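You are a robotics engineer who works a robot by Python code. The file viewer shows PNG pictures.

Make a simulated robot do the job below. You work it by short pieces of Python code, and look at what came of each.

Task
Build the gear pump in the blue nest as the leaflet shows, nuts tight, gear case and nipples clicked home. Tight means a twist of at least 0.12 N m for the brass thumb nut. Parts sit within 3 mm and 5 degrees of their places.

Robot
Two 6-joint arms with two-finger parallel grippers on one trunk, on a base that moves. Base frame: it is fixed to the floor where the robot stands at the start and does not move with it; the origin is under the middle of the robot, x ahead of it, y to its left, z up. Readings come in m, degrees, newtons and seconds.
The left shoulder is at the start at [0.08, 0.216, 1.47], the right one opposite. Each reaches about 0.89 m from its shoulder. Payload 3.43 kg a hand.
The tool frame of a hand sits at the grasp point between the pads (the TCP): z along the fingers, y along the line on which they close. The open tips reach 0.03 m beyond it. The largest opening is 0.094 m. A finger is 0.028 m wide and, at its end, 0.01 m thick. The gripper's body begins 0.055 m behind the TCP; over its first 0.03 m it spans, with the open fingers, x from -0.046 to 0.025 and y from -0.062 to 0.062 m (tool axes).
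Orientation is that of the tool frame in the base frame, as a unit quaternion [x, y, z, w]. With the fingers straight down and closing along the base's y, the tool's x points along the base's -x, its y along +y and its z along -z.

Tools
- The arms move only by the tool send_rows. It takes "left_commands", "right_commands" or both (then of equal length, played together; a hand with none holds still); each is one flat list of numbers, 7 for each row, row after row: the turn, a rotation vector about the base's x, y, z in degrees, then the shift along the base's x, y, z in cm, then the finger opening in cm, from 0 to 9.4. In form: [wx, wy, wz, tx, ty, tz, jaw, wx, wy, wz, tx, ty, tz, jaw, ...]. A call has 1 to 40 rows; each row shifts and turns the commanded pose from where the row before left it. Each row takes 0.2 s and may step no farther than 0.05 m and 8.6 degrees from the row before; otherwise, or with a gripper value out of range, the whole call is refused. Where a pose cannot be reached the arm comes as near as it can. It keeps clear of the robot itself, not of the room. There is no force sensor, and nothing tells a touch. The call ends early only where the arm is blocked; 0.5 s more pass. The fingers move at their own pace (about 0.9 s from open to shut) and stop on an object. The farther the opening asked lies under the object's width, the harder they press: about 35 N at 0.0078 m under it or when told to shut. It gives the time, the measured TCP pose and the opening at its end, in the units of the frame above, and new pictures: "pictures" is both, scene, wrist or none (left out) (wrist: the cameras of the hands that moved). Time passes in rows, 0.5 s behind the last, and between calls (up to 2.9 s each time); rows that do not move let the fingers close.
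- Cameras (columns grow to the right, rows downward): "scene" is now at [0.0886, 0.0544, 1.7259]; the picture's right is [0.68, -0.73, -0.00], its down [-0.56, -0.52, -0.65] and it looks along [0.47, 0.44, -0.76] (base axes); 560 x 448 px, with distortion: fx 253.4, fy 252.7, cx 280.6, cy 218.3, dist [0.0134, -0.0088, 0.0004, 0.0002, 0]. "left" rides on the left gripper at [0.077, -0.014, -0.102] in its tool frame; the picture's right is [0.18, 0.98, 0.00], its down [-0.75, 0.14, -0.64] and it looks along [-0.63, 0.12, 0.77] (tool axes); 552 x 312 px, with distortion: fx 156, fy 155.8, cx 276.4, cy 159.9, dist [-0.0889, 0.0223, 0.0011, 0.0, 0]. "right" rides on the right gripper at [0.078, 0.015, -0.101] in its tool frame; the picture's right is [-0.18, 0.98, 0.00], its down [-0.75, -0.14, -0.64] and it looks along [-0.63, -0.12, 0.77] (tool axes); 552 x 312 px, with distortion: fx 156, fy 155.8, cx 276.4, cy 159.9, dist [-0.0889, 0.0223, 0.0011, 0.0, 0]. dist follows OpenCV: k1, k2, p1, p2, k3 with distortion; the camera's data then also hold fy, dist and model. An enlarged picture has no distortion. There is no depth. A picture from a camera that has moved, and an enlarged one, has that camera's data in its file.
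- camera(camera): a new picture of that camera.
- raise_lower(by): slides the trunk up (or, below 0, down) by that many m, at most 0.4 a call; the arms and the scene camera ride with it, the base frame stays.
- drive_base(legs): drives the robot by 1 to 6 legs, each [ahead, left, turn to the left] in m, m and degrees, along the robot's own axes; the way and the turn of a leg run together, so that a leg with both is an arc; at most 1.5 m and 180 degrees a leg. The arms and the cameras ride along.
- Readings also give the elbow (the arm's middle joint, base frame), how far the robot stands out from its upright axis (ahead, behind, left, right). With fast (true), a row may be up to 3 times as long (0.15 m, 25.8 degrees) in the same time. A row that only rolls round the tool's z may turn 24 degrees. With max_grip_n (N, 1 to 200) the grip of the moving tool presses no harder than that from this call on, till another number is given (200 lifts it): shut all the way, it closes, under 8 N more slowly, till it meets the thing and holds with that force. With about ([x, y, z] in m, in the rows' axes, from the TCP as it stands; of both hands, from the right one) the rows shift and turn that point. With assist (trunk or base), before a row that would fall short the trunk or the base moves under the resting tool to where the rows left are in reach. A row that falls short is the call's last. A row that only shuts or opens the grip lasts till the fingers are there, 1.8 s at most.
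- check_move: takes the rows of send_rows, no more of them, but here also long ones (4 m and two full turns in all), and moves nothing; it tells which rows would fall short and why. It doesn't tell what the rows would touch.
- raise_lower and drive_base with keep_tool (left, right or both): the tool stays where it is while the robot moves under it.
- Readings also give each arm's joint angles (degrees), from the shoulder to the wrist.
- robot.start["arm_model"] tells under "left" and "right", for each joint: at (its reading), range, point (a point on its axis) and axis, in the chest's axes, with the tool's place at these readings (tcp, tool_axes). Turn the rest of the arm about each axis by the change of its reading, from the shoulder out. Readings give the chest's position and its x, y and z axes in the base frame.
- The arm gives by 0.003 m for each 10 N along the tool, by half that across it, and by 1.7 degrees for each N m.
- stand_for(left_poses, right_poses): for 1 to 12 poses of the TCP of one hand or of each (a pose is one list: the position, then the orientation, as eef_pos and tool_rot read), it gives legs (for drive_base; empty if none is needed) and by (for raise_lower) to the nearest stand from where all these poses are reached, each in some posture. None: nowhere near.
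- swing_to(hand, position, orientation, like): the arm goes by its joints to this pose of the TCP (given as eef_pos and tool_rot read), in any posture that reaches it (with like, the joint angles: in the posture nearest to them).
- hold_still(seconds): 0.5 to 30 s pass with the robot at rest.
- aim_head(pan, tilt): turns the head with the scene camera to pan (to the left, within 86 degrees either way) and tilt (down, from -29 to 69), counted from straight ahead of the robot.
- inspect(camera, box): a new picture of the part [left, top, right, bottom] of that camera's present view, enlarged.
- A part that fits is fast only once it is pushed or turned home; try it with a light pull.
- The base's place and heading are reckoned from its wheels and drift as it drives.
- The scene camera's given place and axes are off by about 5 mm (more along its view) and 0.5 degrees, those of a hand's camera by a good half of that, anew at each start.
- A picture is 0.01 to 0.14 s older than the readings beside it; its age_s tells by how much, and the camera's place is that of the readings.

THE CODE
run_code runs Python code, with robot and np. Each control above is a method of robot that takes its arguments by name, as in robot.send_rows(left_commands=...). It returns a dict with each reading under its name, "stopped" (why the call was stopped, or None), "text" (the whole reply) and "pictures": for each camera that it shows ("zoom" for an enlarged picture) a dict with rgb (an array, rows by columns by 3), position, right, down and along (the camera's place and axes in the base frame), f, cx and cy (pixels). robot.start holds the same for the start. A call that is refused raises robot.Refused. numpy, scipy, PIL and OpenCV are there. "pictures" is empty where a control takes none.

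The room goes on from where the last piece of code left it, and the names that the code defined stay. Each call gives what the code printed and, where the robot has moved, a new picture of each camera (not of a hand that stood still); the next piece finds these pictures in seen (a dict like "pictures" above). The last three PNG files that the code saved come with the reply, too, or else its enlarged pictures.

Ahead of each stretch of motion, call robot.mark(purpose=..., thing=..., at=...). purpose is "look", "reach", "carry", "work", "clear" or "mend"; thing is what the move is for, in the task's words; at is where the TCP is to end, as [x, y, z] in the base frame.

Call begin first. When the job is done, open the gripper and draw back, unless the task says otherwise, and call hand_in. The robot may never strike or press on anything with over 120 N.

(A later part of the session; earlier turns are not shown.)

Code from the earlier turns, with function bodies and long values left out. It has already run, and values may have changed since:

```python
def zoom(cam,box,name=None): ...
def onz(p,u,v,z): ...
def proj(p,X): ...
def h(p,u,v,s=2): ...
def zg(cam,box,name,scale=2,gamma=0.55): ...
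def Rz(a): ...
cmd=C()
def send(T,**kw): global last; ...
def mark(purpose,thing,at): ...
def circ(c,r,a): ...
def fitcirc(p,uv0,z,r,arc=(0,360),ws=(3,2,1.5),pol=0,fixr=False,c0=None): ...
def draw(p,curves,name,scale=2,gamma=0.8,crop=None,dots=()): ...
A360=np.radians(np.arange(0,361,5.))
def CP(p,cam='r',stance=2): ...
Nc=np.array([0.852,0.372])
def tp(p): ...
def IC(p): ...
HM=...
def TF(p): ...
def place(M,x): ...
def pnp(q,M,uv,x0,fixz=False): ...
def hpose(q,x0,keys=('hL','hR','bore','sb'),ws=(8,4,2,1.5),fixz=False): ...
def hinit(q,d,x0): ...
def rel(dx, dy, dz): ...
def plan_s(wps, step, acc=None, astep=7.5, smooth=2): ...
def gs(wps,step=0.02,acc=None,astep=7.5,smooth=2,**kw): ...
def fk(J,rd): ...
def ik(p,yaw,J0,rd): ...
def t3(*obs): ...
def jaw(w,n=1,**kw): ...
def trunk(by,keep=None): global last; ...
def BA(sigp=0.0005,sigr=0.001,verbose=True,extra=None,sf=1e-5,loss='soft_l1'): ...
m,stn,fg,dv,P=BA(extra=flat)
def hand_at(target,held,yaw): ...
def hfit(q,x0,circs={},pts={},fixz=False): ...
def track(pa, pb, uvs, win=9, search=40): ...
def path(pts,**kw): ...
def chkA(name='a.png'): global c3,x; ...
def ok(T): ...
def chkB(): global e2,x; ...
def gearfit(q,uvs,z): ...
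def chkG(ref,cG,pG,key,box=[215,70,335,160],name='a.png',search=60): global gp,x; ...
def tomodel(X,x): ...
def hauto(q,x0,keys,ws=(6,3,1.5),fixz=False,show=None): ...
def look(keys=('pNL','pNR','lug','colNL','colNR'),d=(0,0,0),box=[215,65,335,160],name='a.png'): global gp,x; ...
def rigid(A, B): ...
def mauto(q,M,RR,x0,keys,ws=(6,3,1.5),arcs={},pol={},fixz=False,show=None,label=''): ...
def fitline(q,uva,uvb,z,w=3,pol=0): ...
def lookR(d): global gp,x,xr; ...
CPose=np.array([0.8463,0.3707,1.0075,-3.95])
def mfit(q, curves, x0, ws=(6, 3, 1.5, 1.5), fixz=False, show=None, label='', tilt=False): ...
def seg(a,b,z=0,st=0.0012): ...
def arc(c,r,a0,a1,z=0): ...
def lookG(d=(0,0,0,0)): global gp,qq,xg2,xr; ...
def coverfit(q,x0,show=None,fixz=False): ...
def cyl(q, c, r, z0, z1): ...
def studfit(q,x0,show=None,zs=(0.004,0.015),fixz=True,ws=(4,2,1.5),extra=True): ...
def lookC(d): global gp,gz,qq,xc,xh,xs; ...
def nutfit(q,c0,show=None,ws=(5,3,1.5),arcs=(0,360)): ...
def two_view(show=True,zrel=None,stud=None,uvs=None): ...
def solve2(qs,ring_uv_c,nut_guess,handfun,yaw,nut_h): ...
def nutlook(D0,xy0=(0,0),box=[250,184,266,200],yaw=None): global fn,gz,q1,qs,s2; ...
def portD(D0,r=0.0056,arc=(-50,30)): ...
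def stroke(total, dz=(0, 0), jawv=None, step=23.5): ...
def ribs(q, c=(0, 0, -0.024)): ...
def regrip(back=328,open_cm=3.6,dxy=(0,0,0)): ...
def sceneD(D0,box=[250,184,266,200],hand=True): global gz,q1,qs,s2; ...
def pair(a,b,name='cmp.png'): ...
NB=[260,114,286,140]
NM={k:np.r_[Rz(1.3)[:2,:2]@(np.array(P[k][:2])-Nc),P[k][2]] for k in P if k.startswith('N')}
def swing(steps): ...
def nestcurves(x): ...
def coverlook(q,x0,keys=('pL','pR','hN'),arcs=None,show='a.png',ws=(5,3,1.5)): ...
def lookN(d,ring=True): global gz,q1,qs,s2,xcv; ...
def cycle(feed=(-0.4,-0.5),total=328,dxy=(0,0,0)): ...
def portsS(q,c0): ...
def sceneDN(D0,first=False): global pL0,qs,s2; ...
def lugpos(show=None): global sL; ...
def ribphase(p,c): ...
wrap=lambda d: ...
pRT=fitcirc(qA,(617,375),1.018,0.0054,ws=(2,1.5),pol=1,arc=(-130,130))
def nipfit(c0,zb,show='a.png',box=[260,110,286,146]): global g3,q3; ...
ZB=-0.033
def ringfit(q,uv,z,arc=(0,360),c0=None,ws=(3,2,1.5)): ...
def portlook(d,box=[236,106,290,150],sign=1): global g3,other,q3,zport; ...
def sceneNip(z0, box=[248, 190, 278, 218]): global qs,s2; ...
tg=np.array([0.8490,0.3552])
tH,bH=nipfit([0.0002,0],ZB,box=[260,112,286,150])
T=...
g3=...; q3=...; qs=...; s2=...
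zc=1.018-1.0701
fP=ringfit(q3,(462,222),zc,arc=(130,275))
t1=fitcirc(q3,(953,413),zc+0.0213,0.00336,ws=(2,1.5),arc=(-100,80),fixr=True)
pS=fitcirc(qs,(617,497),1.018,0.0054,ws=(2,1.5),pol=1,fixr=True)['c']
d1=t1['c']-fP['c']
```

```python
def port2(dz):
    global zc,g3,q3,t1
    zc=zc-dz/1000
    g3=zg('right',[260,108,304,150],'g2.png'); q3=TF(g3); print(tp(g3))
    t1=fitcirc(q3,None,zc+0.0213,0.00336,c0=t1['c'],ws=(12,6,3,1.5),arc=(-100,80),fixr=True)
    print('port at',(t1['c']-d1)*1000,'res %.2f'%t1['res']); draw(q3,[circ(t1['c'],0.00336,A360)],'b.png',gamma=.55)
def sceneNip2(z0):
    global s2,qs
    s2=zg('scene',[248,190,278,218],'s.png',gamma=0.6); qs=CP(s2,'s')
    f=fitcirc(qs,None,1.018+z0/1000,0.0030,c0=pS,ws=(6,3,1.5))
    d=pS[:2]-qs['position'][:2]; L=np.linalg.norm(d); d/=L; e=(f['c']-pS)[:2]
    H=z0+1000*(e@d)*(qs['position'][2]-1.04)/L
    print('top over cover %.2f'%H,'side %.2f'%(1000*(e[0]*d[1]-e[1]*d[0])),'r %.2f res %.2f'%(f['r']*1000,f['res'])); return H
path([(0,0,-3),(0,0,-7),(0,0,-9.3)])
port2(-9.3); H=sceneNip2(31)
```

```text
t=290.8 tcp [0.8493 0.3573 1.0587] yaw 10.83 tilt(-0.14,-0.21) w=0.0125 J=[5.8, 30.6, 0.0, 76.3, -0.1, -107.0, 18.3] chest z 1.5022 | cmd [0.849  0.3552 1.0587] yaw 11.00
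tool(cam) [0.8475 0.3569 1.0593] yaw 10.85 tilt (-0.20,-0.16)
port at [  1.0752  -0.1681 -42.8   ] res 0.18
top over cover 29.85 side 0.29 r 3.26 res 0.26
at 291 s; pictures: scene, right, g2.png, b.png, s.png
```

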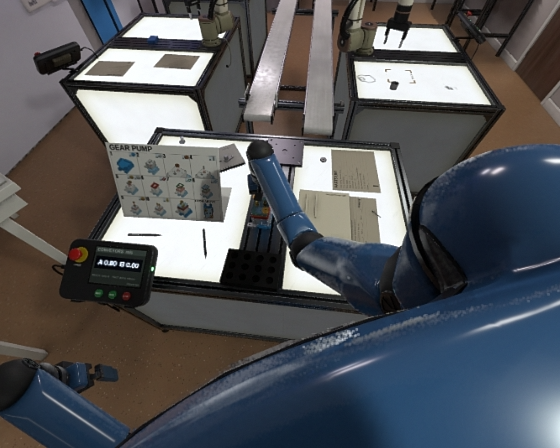

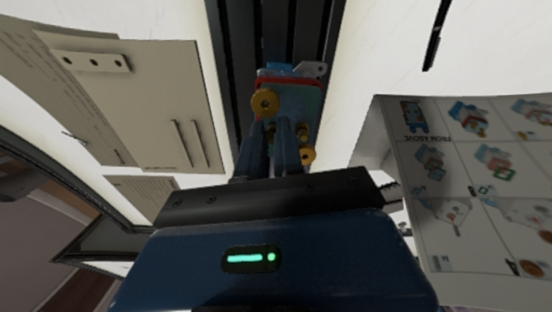

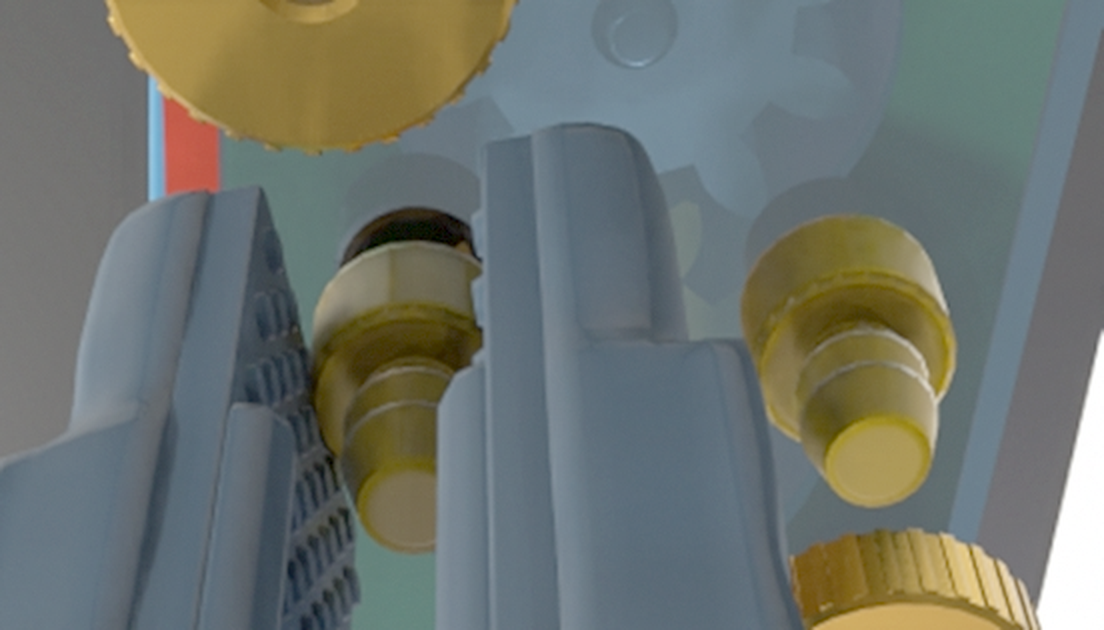

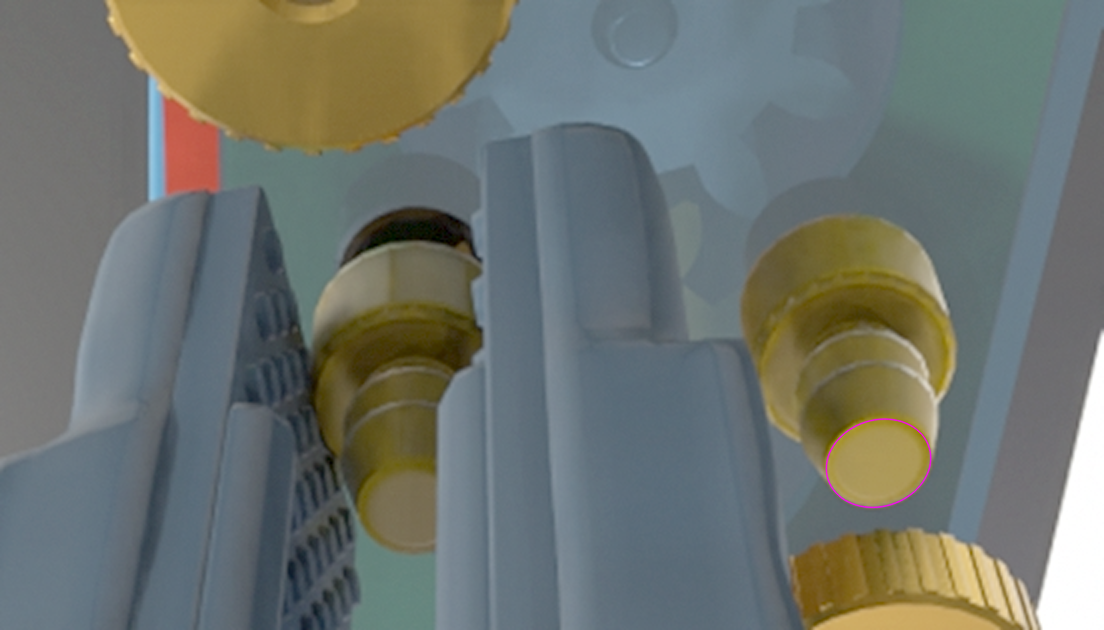

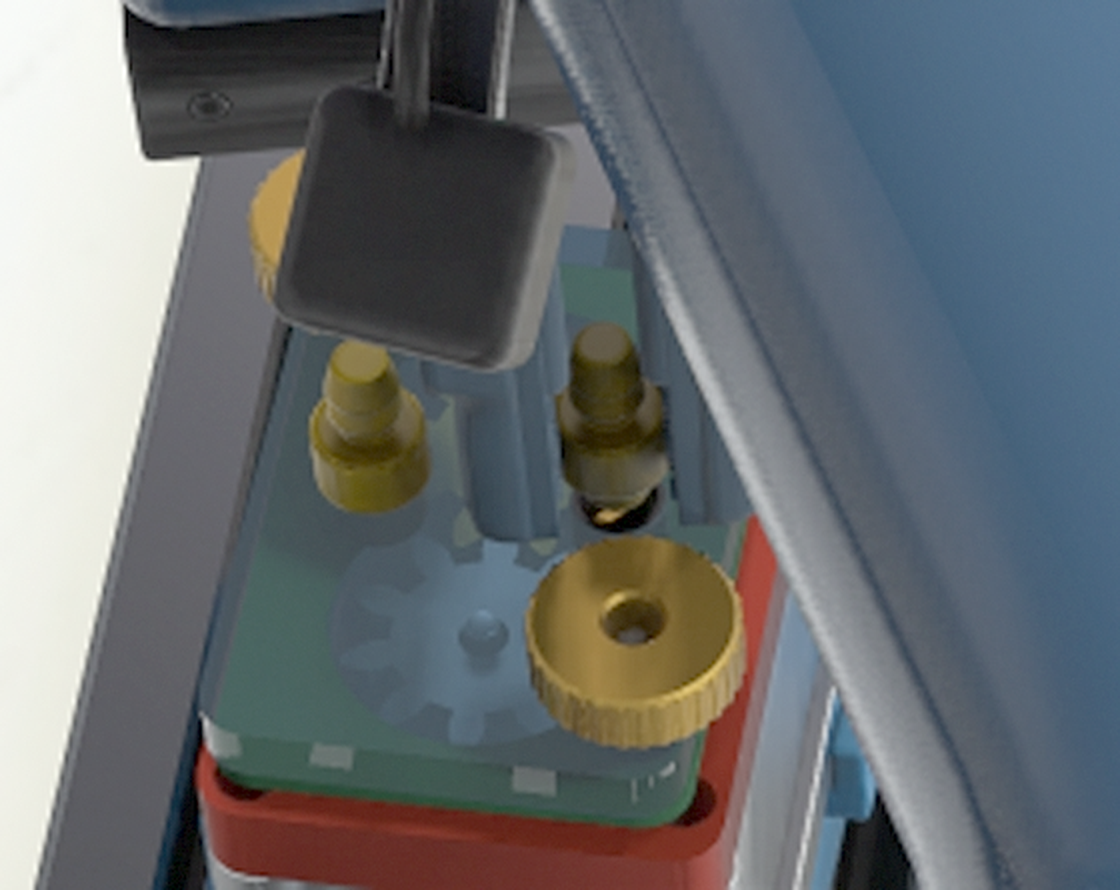

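```python
zc=zc+0.0016
path([(0,0,-1.2),(0,0,-3),(0,0,-5)])
port2(-5); H=sceneNip2(H-5)
```

```text
t=291.6 tcp [0.8501 0.3574 1.0553] yaw 10.83 tilt(-0.14,-0.21) w=0.0125 J=[5.8, 30.6, 0.0, 75.5, -0.1, -106.2, 18.3] chest z 1.5022 | cmd [0.849  0.3552 1.0537] yaw 11.00
tool(cam) [0.8487 0.3563 1.056 ] yaw 10.88 tilt (-0.14,-0.18)
port at [  0.7664   0.8843 -36.2   ] res 0.17
top over cover 26.28 side 0.07 r 3.37 res 0.19
at 292 s; pictures: scene, right, g2.png, b.png, s.png
```

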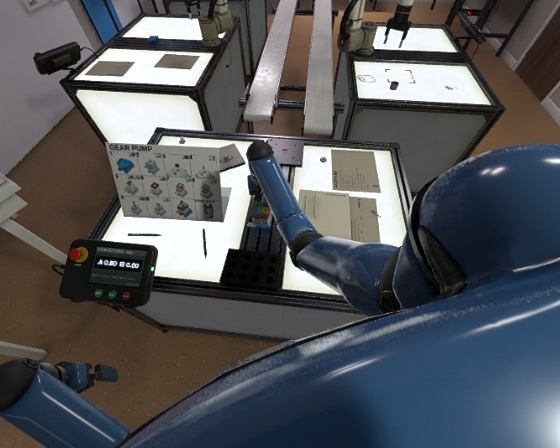

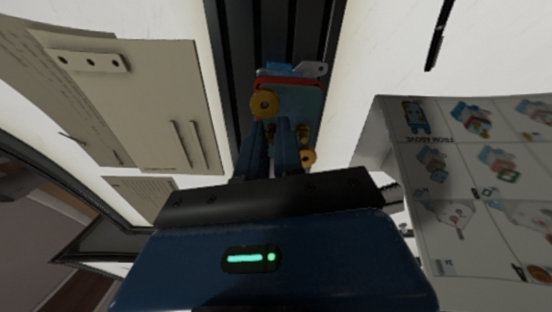

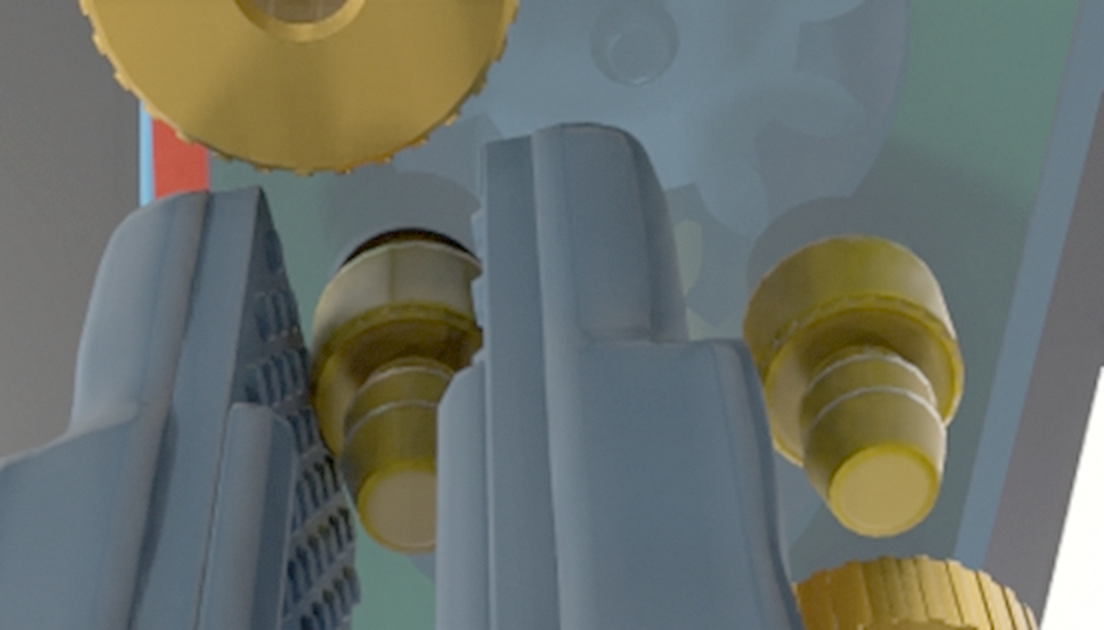

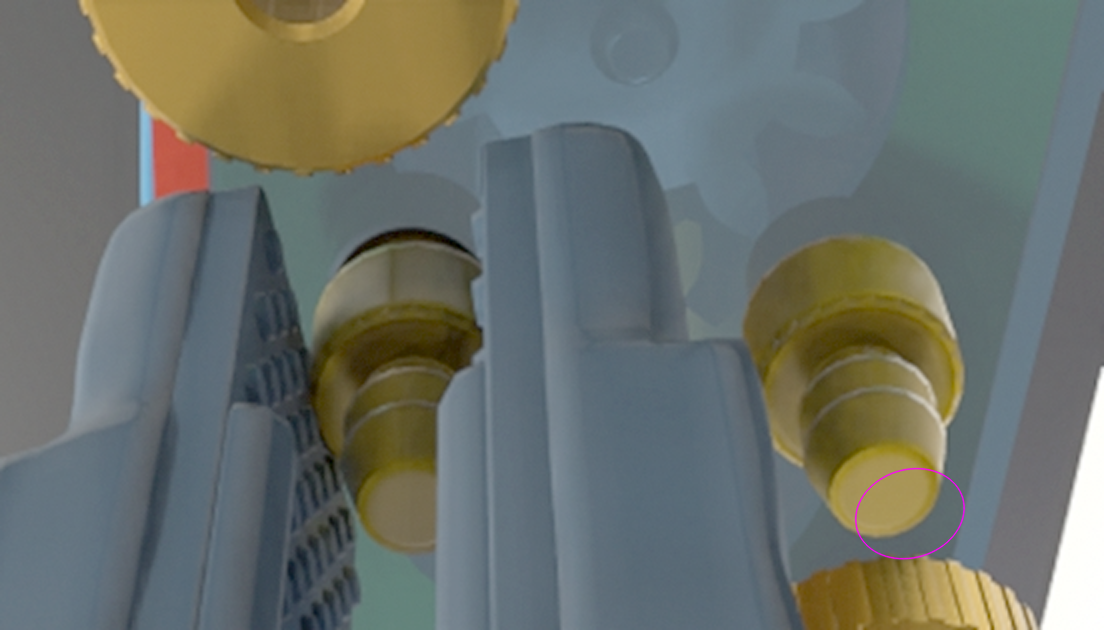

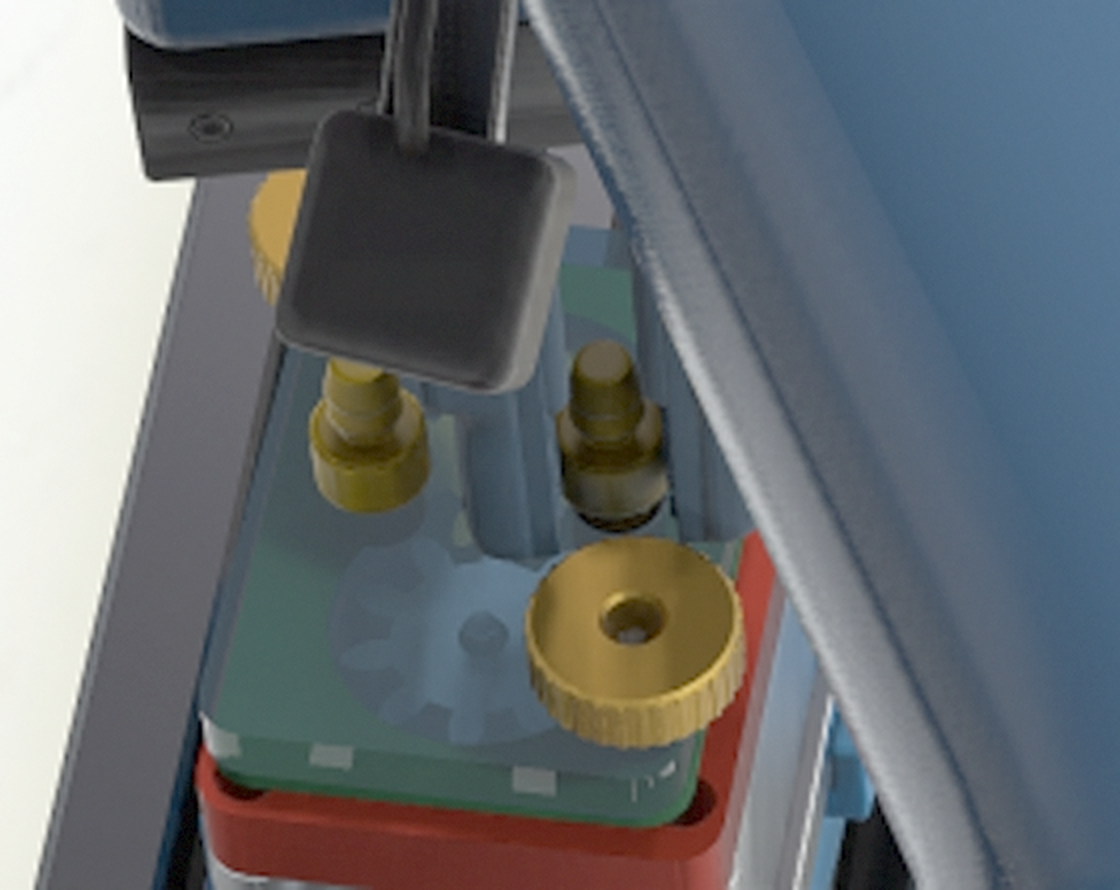

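```python
mark('work','second yellow nipple',[cmd.p[0],cmd.p[1],1.0505])
path([(0,0,-2),(0,0,-4),(0,0,-6),(0,0,-8),(0,0,-9.5)])
H=sceneNip2(21.5)
g3=zg('right',[256,108,304,156],'g2.png'); q3=TF(g3); print(tp(g3))
```

```text
t=292.9 tcp [0.8488 0.3572 1.0512] yaw 10.83 tilt(0.11,-0.01) w=0.0125 J=[5.9, 30.4, 0.0, 74.8, 0.0, -105.1, 18.2] chest z 1.5018 | cmd [0.849  0.3552 1.0442] yaw 11.00
top over cover 21.28 side 0.41 r 3.37 res 0.19
tool(cam) [0.8482 0.3563 1.0511] yaw 10.86 tilt (0.22,0.05)
at 293 s; pictures: scene, right, s.png, g2.png
```

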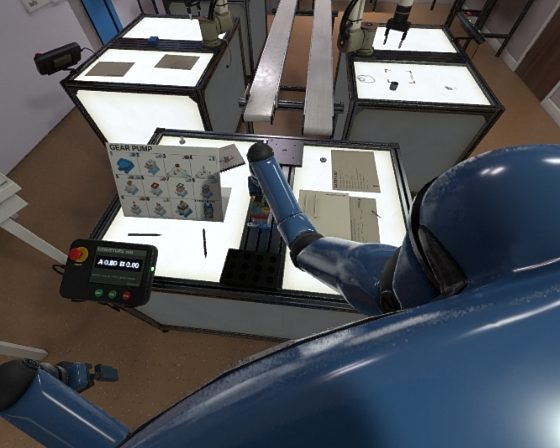

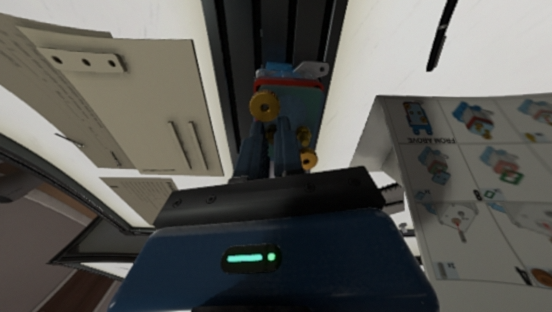

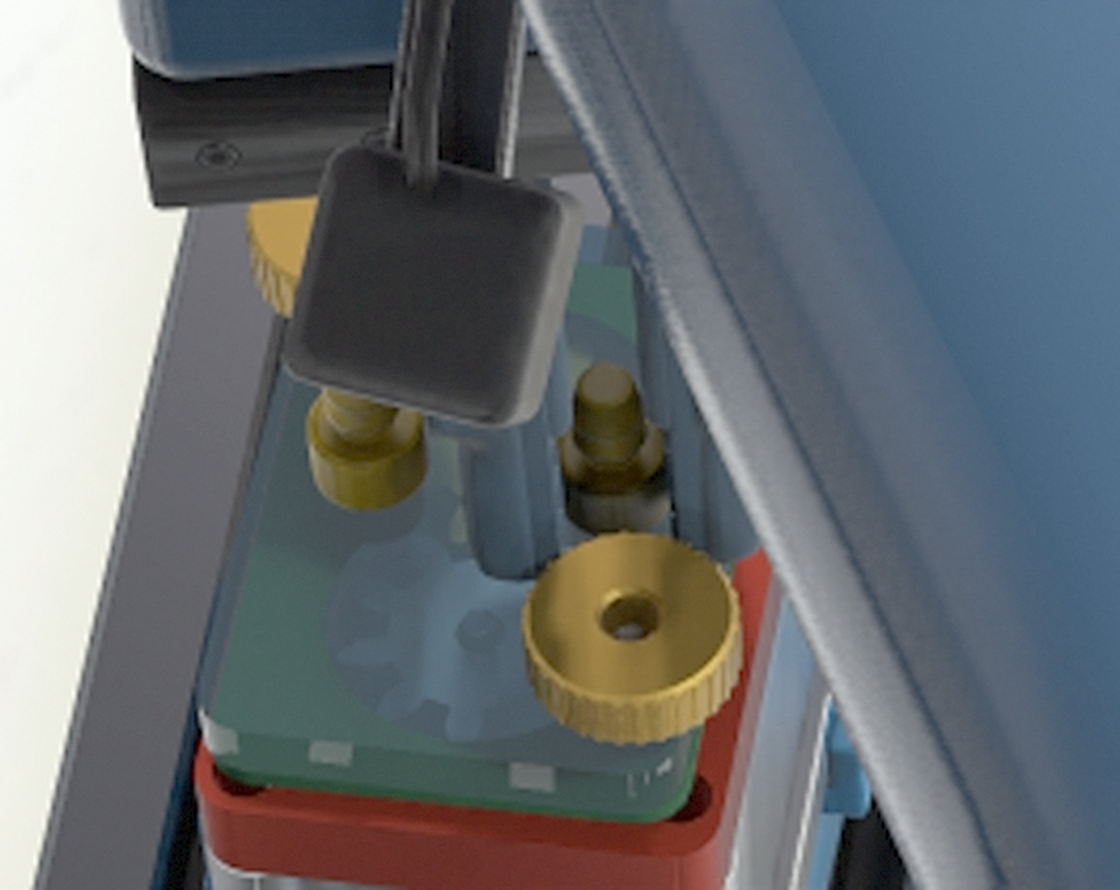

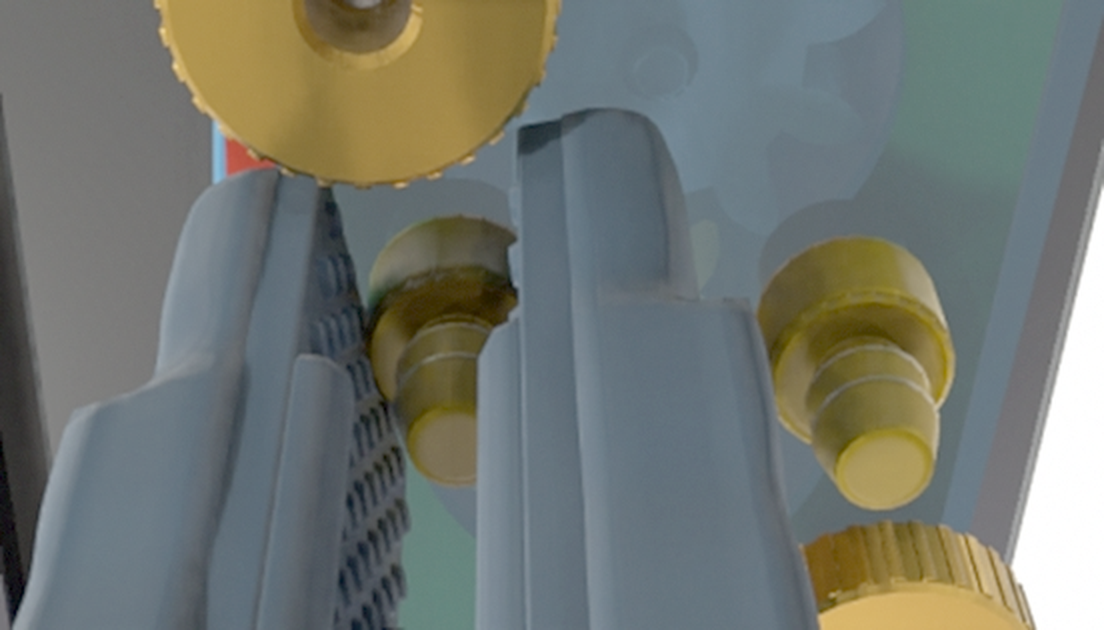

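```python
before=g3
path([(0,0,-1.5),(0,0,-2.5),(0,0,-2.5),(0,0,0.5),(0,0,4),(0,0,7),(0,0,8.6)])
H=sceneNip2(21.3)
g3=zg('right',[256,108,304,156],'g2.png'); q3=TF(g3); print(tp(g3))
for p_ in(before,g3):
    q_=TF(p_); a_=fitcirc(q_,(886,467),-0.0117,0.00336,ws=(3,2,1.5),arc=(-100,80),fixr=True); b_=fitcirc(q_,(450,446),-0.0117,0.00336,ws=(3,2,1.5),arc=(-170,-10),fixr=True)
    print(a_['c']*1000,b_['c']*1000,(a_['c']-b_['c'])*1000,np.linalg.norm(a_['c']-b_['c']))
```

```text
t=294.6 tcp [0.849  0.3574 1.0514] yaw 10.68 tilt(-0.13,-0.10) w=0.0125 J=[5.9, 30.2, 0.0, 75.4, 0.0, -105.7, 18.2] chest z 1.5019 | cmd [0.849  0.3552 1.0528] yaw 11.00
top over cover 21.75 side 0.27 r 3.34 res 0.15
tool(cam) [0.8476 0.3566 1.05  ] yaw 10.89 tilt (-0.13,-0.02)
[  7.6621  29.0956 -11.7   ] [  0.0122   0.1689 -11.7   ] [ 7.6499 28.9266  0.    ] 0.029921088272265674
[  7.5602  29.1214 -11.7   ] [  0.0671   0.1565 -11.7   ] [ 7.4931 28.9649  0.    ] 0.029918430527067243
at 295 s; pictures: scene, s.png, g2.png
```

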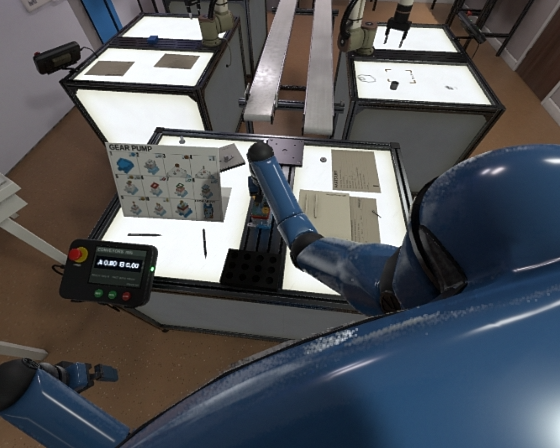

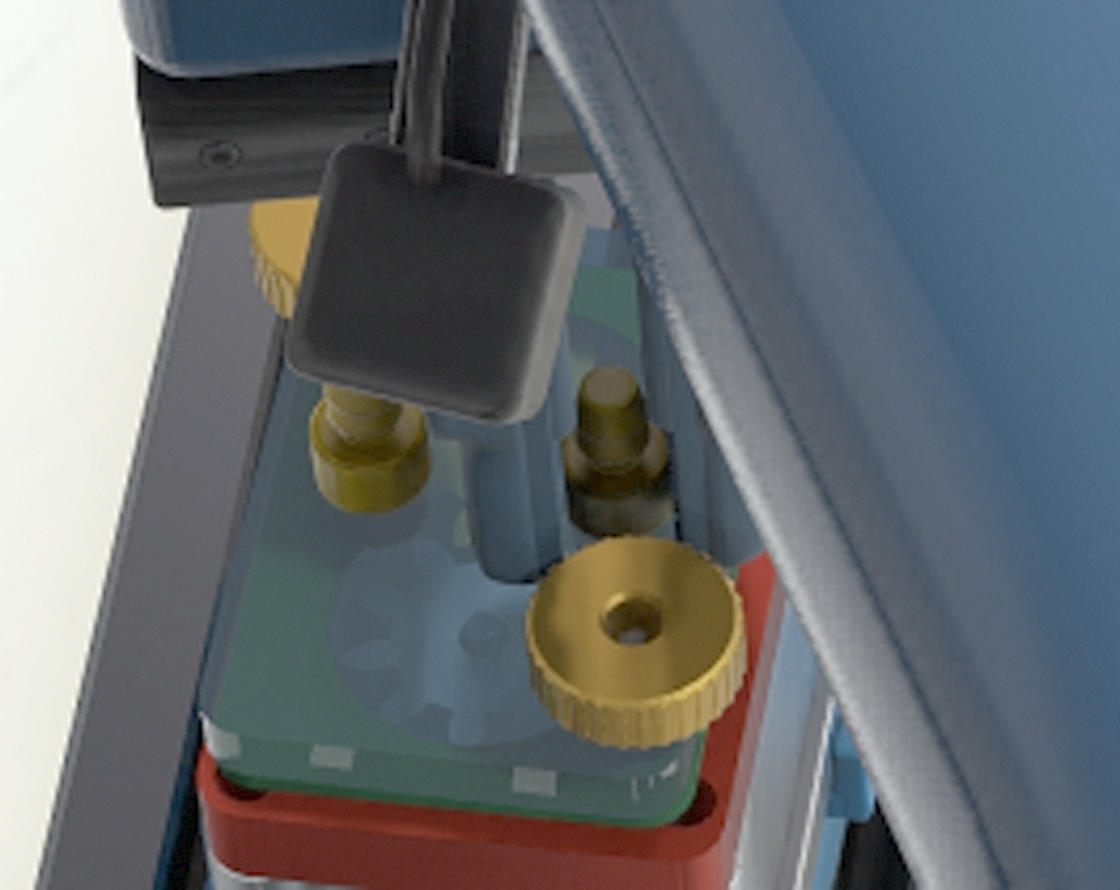

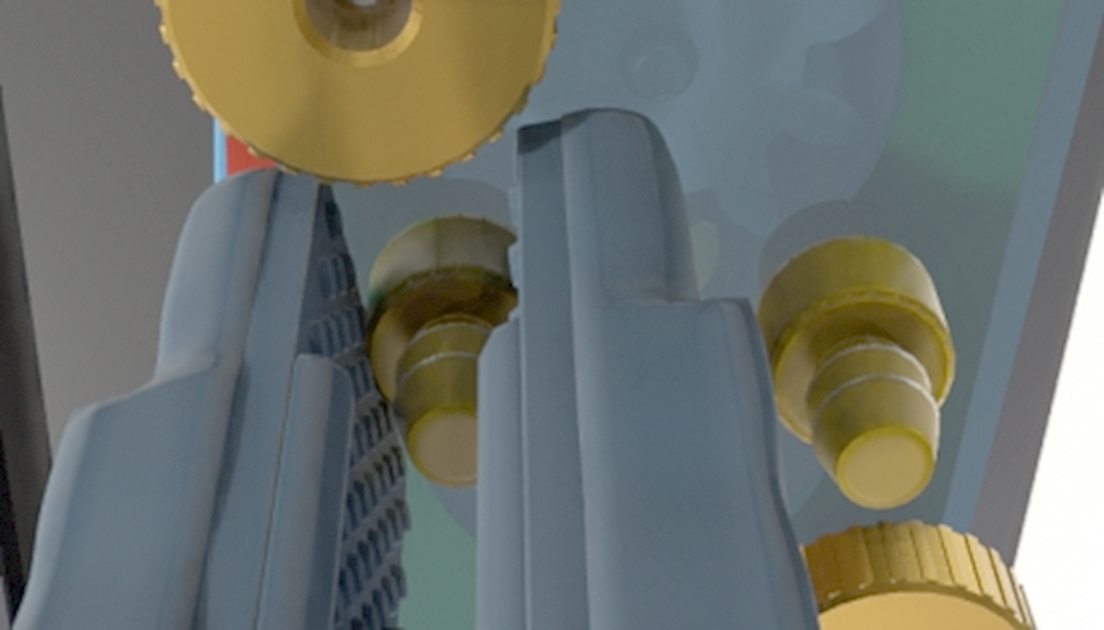

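```python
mark('clear','gear pump',[0.88,0.15,1.06])
T=np.array([np.r_[cmd.p,cmd.yaw,cmd.jaw],np.r_[cmd.p-[0,0,0.0015],cmd.yaw,cmd.jaw],np.r_[cmd.p-[0,0,0.0015],cmd.yaw,1.85]]); send(T)
T=plan_s([(cmd.p[0],cmd.p[1],1.082,None,1.85),(0.858,0.30,1.082,None,3.0),(0.88,0.15,1.06,None,9.0)],0.025,0.3,smooth=1)
print(len(T),ok(T)); print(np.round(T,4))
if ok(T): send(T)
sA=zg('scene',[240,190,286,234],'s.png',gamma=0.6); qA=CP(sA,'s')
r=robot.camera(camera='right'); pr=r['pictures']['right']; print(proj(CP(pr,'r'),np.array([[0.85,0.372,0.97]])))
```

```text
t=295.8 tcp [0.85   0.3573 1.0537] yaw 10.68 tilt(-0.13,-0.10) w=0.0183 J=[5.9, 30.5, 0.0, 75.1, 0.0, -105.8, 18.2] chest z 1.5028 | cmd [0.849  0.3552 1.0513] yaw 11.00
13 True
[[ 0.849   0.3552  1.0513 11.      1.85  ]
 [ 0.849   0.3552  1.0586 11.      1.85  ]
 [ 0.8491  0.3546  1.0732 11.      1.86  ]
 [ 0.852   0.3369  1.082  11.      2.23  ]
 [ 0.8559  0.3128  1.082  11.      2.74  ]
 [ 0.8596  0.2887  1.0803 11.      3.45  ]
 [ 0.8632  0.2648  1.0768 11.      4.41  ]
 [ 0.8667  0.2409  1.0733 11.      5.36  ]
 [ 0.8702  0.217   1.0698 11.      6.32  ]
 [ 0.8737  0.1931  1.0663 11.      7.28  ]
 [ 0.8768  0.1715  1.0632 11.      8.14  ]
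 [ 0.8789  0.1572  1.0611 11.      8.71  ]
 [ 0.88    0.15    1.06   11.      9.    ]]
t=298.6 tcp [0.8786 0.1516 1.0615] yaw 10.94 tilt(-0.25,-0.20) w=0.0903 J=[28.9, 25.0, 0.0, 85.7, -0.2, -110.9, -4.9] chest z 1.5027 | cmd [0.88 0.15 1.06] yaw 11.00
[[446.1189  91.3683]]
at 299 s; pictures: scene, right, s.png
```

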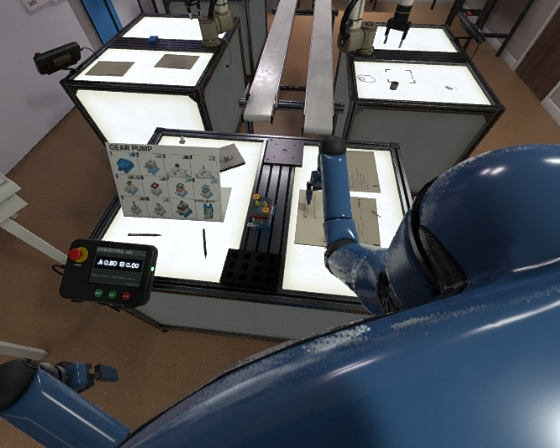

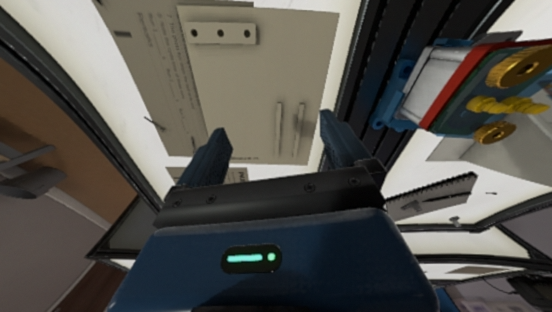

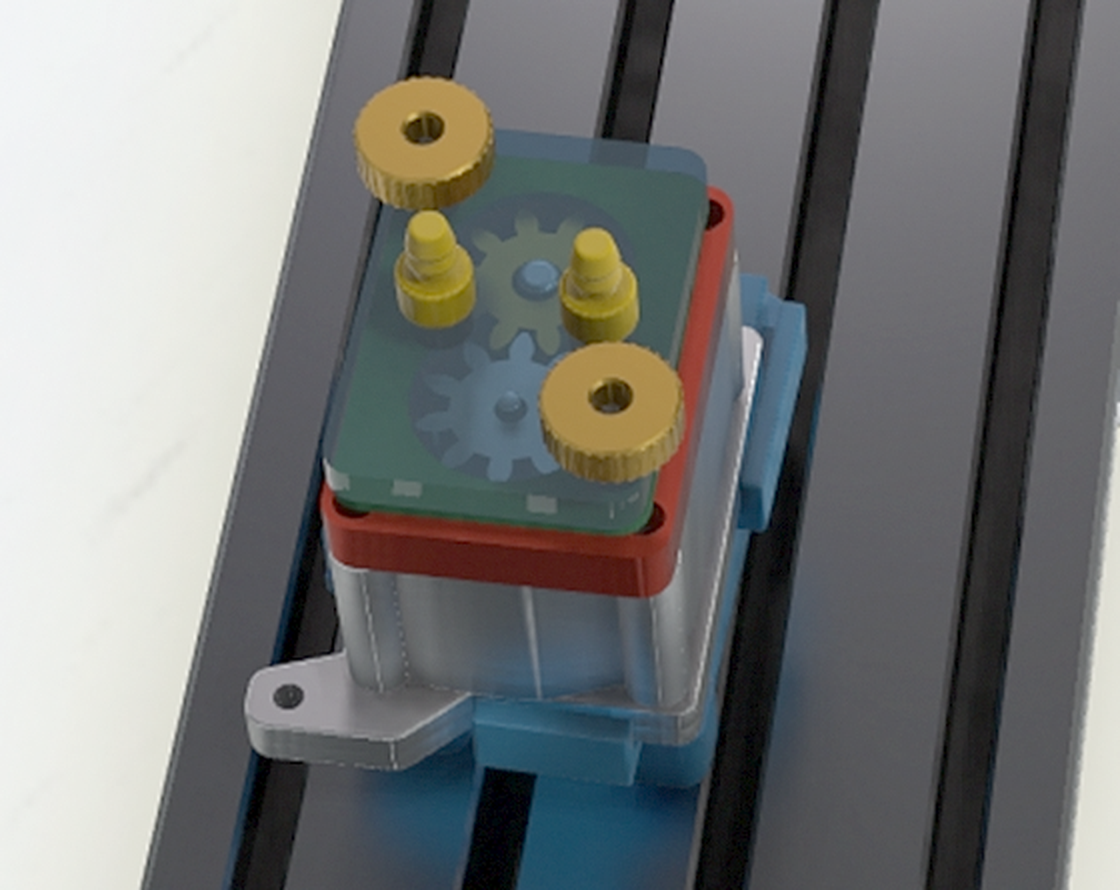

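```python
g5=zg('right',[440,25,552,155],'g1.png',gamma=0.5)
g6=zg('right',[360,25,480,145],'g2.png',gamma=0.5)
# nest: front tab and right wall against their first places; housing: lug and edges
for k,uv in(('NfLO',(476,727)),('NfRO',(630,742)),('NrNO',(765,487)),('NrFO',(806,309))):
    print(k,(onz(*h(qA,*uv),P[k][2])-np.array(P[k]))*1000)
for a,b,z,nm in(((768,470),(803,320),0.953,'nest right wall'),((485,728),(622,741),0.955,'nest tab'),((360,571),(640,597),0.9945,'case near lower'),((703,700),(757,380),0.952,'housing foot right')):
    X,ang,res=fitline(qA,a,b,z,w=3); print(nm,round(ang,2),round(res,2))
lug=fitcirc(qA,(288,696),0.9546,0.0027,ws=(3,2,1.5),pol=1)['c']; print('lug',lug,'at first',place(HM['lug'],np.r_[CPose[:2],0.9945,CPose[3]]))
nF=fitcirc(qA,(423,127),1.0324,0.004,ws=(2,1.5))['c']; nN=fitcirc(qA,(610,396),1.0324,0.004,ws=(2,1.5))['c']; print((nF+nN)/2,np.degrees(np.arctan2(*(nF-nN)[[1,0]]))-38.03,np.linalg.norm(nF-nN))
draw(qA,nestcurves(np.r_[Nc,0,-1.3])+[place(np.linspace(NM['NrNO'],NM['NrFO'],12),np.r_[Nc,0,-1.3])],'a.png',gamma=.55)
```

```text
NfLO [ 1.4904 -0.6963  0.    ]
NfRO [ 2.1892 -0.336   0.    ]
NrNO [ 2.256  -1.8131  0.    ]
NrFO [ 1.1571 -2.5404 -0.    ]
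nest right wall -5.24 0.23
nest tab -94.96 0.13
case near lower -92.78 0.12
housing foot right -2.53 0.09
lug [0.804  0.4137 0.9546] at first [[0.8037 0.4157 0.9546]]
[0.8501 0.3713 1.0324] -2.6818753664371826 0.07133849669859633
at 299 s; pictures: g1.png, g2.png, a.png
```

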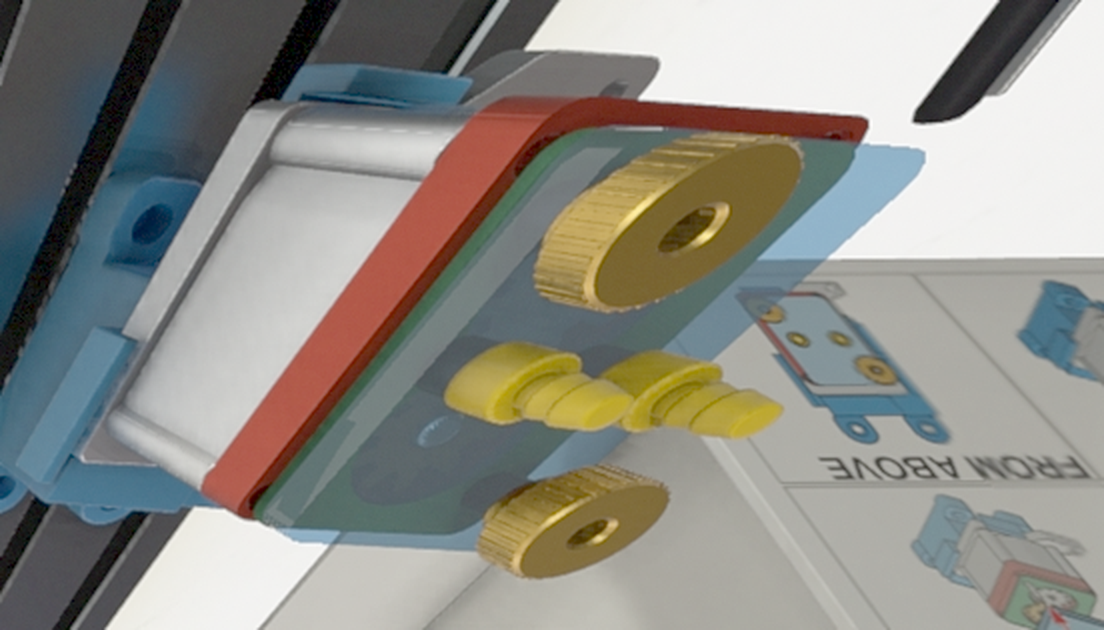

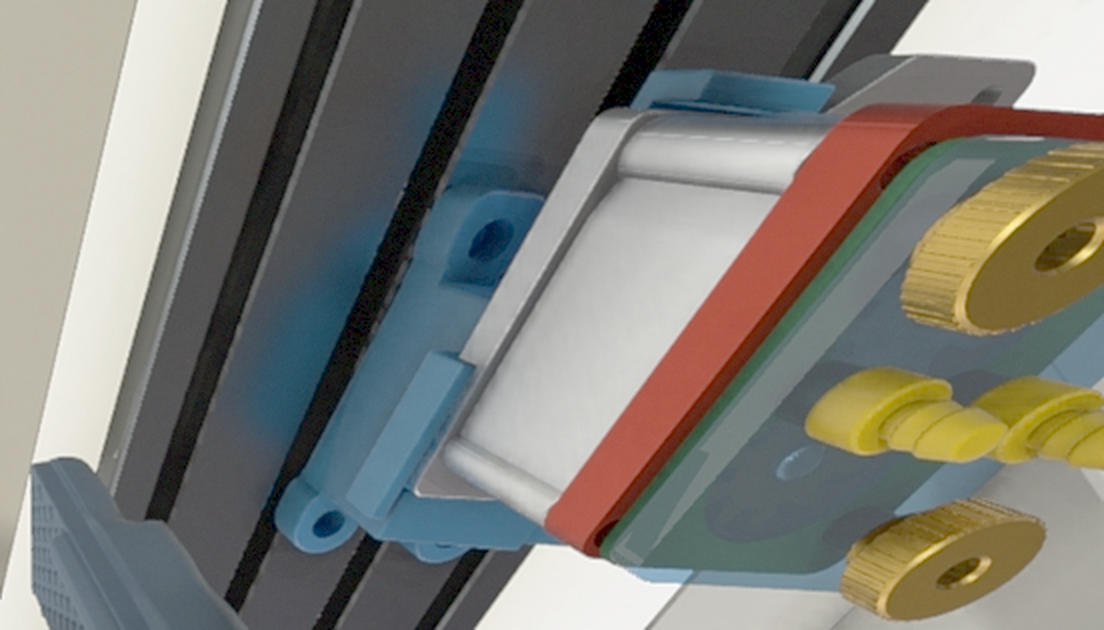

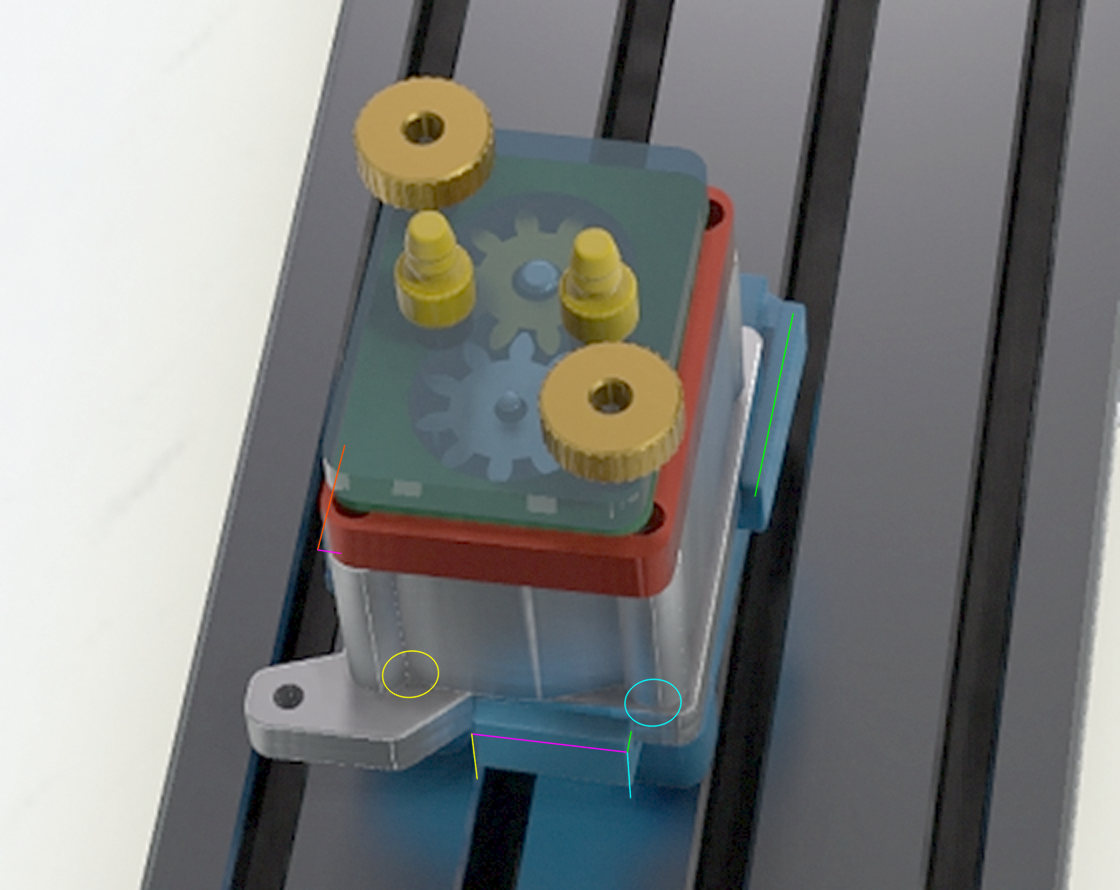

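```python
sB=zg('scene',[262,200,280,222],'s2.png',gamma=0.6); qB=CP(sB,'s')
sC=zg('scene',[252,218,274,232],'s3.png',gamma=0.5); qC=CP(sC,'s')
lfz=zg('right',[508,78,545,104],'lf.png',gamma=0.6)
```

```text
at 299 s; pictures: s2.png, s3.png, lf.png
```

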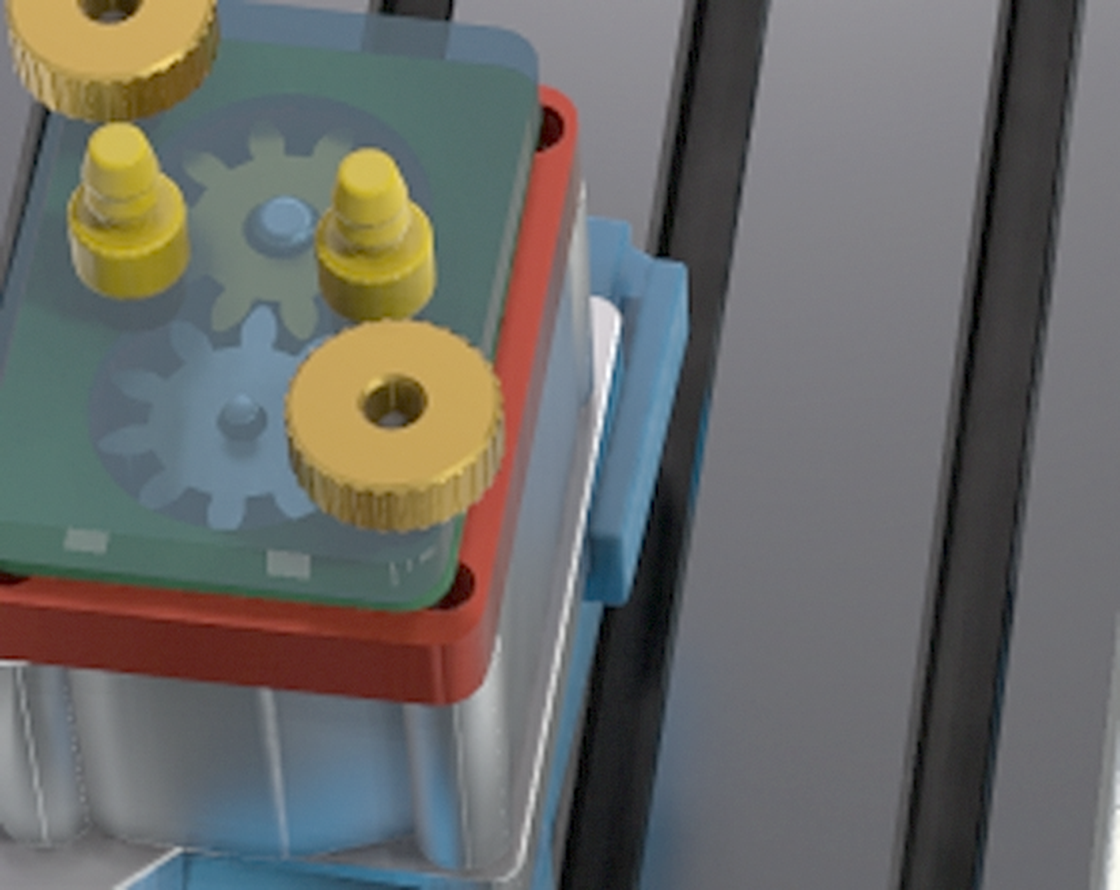

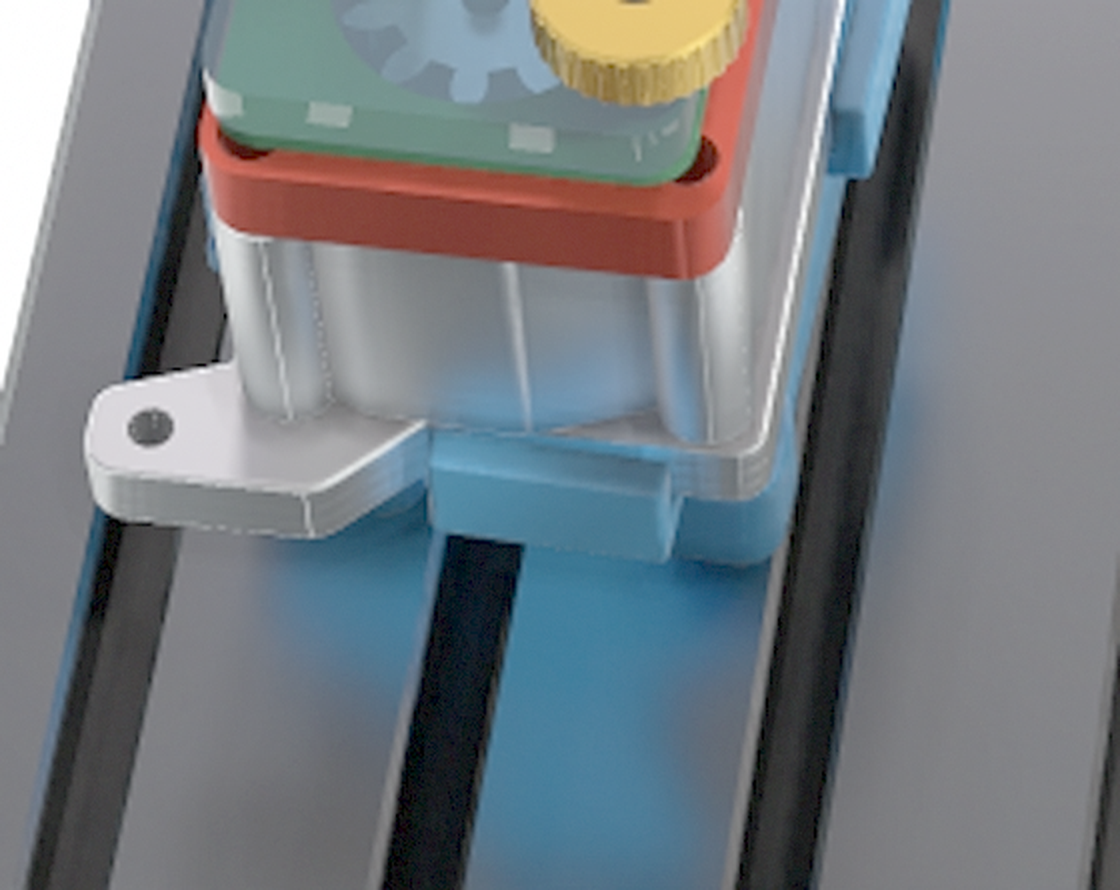

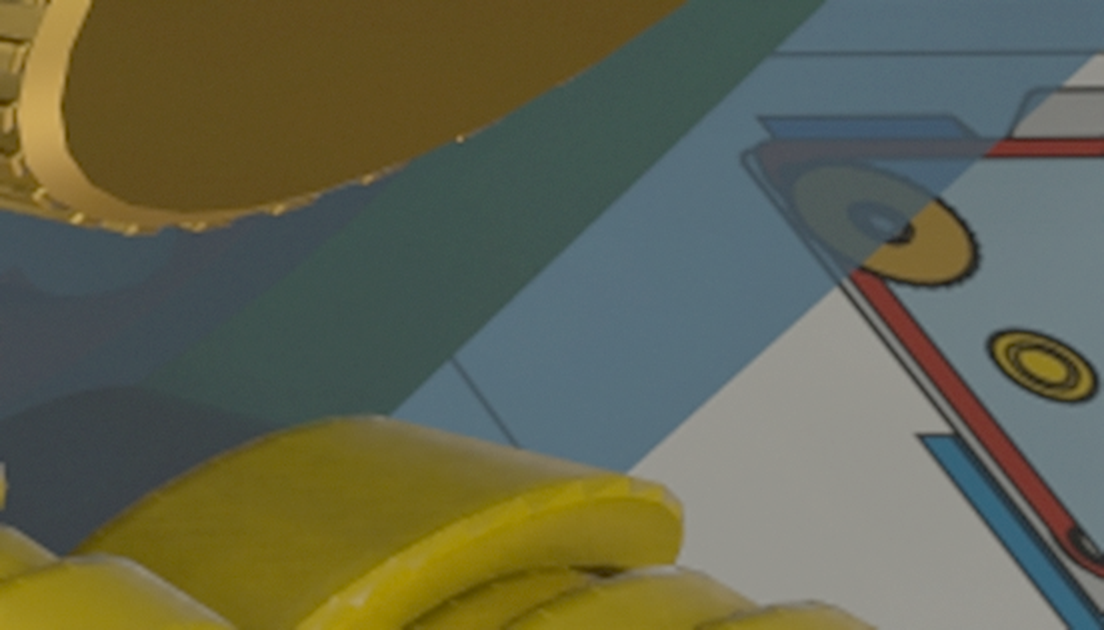

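```python
gC=np.array([0.8479,0.3668])
T=plan_s([(0.86,0.27,1.079,3,8.8),(gC[0],gC[1],1.080,-2.5,8.8),(gC[0],gC[1],1.058,-2.5,8.8)],0.025,0.3,smooth=1)
print(len(T),ok(T)); print(np.round(T,4))
if ok(T):
    mark('mend','pump housing in the nest',[gC[0],gC[1],1.0255])
    send(T)
    gp=zg('right',[215,45,335,170],'g0.png'); qq=TF(gp); print(tp(gp))
    xh=hauto(qq,np.r_[0,0,0.9945-1.0595,0],('lug','st'),ws=(8,4,2,1.5),show='b.png',fixz=True)
```

```text
13 True
[[ 0.88    0.15    1.06   11.      9.    ]
 [ 0.8788  0.1573  1.0612 10.5151  8.99  ]
 [ 0.8764  0.1718  1.0635  9.5452  8.96  ]
 [ 0.8727  0.1936  1.0669  8.0905  8.93  ]
 [ 0.8687  0.2179  1.0707  6.4741  8.89  ]
 [ 0.8646  0.2421  1.0746  4.8577  8.85  ]
 [ 0.8607  0.2664  1.0781  3.2585  8.81  ]
 [ 0.8574  0.2911  1.0792  1.8037  8.8   ]
 [ 0.8543  0.3157  1.0795  0.4011  8.8   ]
 [ 0.8512  0.3404  1.0797 -1.0014  8.8   ]
 [ 0.8484  0.3625  1.0788 -2.2544  8.8   ]
 [ 0.8479  0.3668  1.0655 -2.5     8.8   ]
 [ 0.8479  0.3668  1.058  -2.5     8.8   ]]
t=301.4 tcp [0.8488 0.3689 1.0586] yaw -2.69 tilt(0.03,0.11) w=0.0884 J=[4.8, 31.4, 0.0, 74.8, 0.1, -106.1, 32.9] chest z 1.5027 | cmd [0.8479 0.3668 1.058 ] yaw -2.50
tool(cam) [0.8471 0.3692 1.0597] yaw -2.66 tilt (0.09,0.08)
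housing [-0.0009  0.001  -0.065  -0.0156] res 0.23
at 301 s; pictures: scene, right, g0.png, b.png
```

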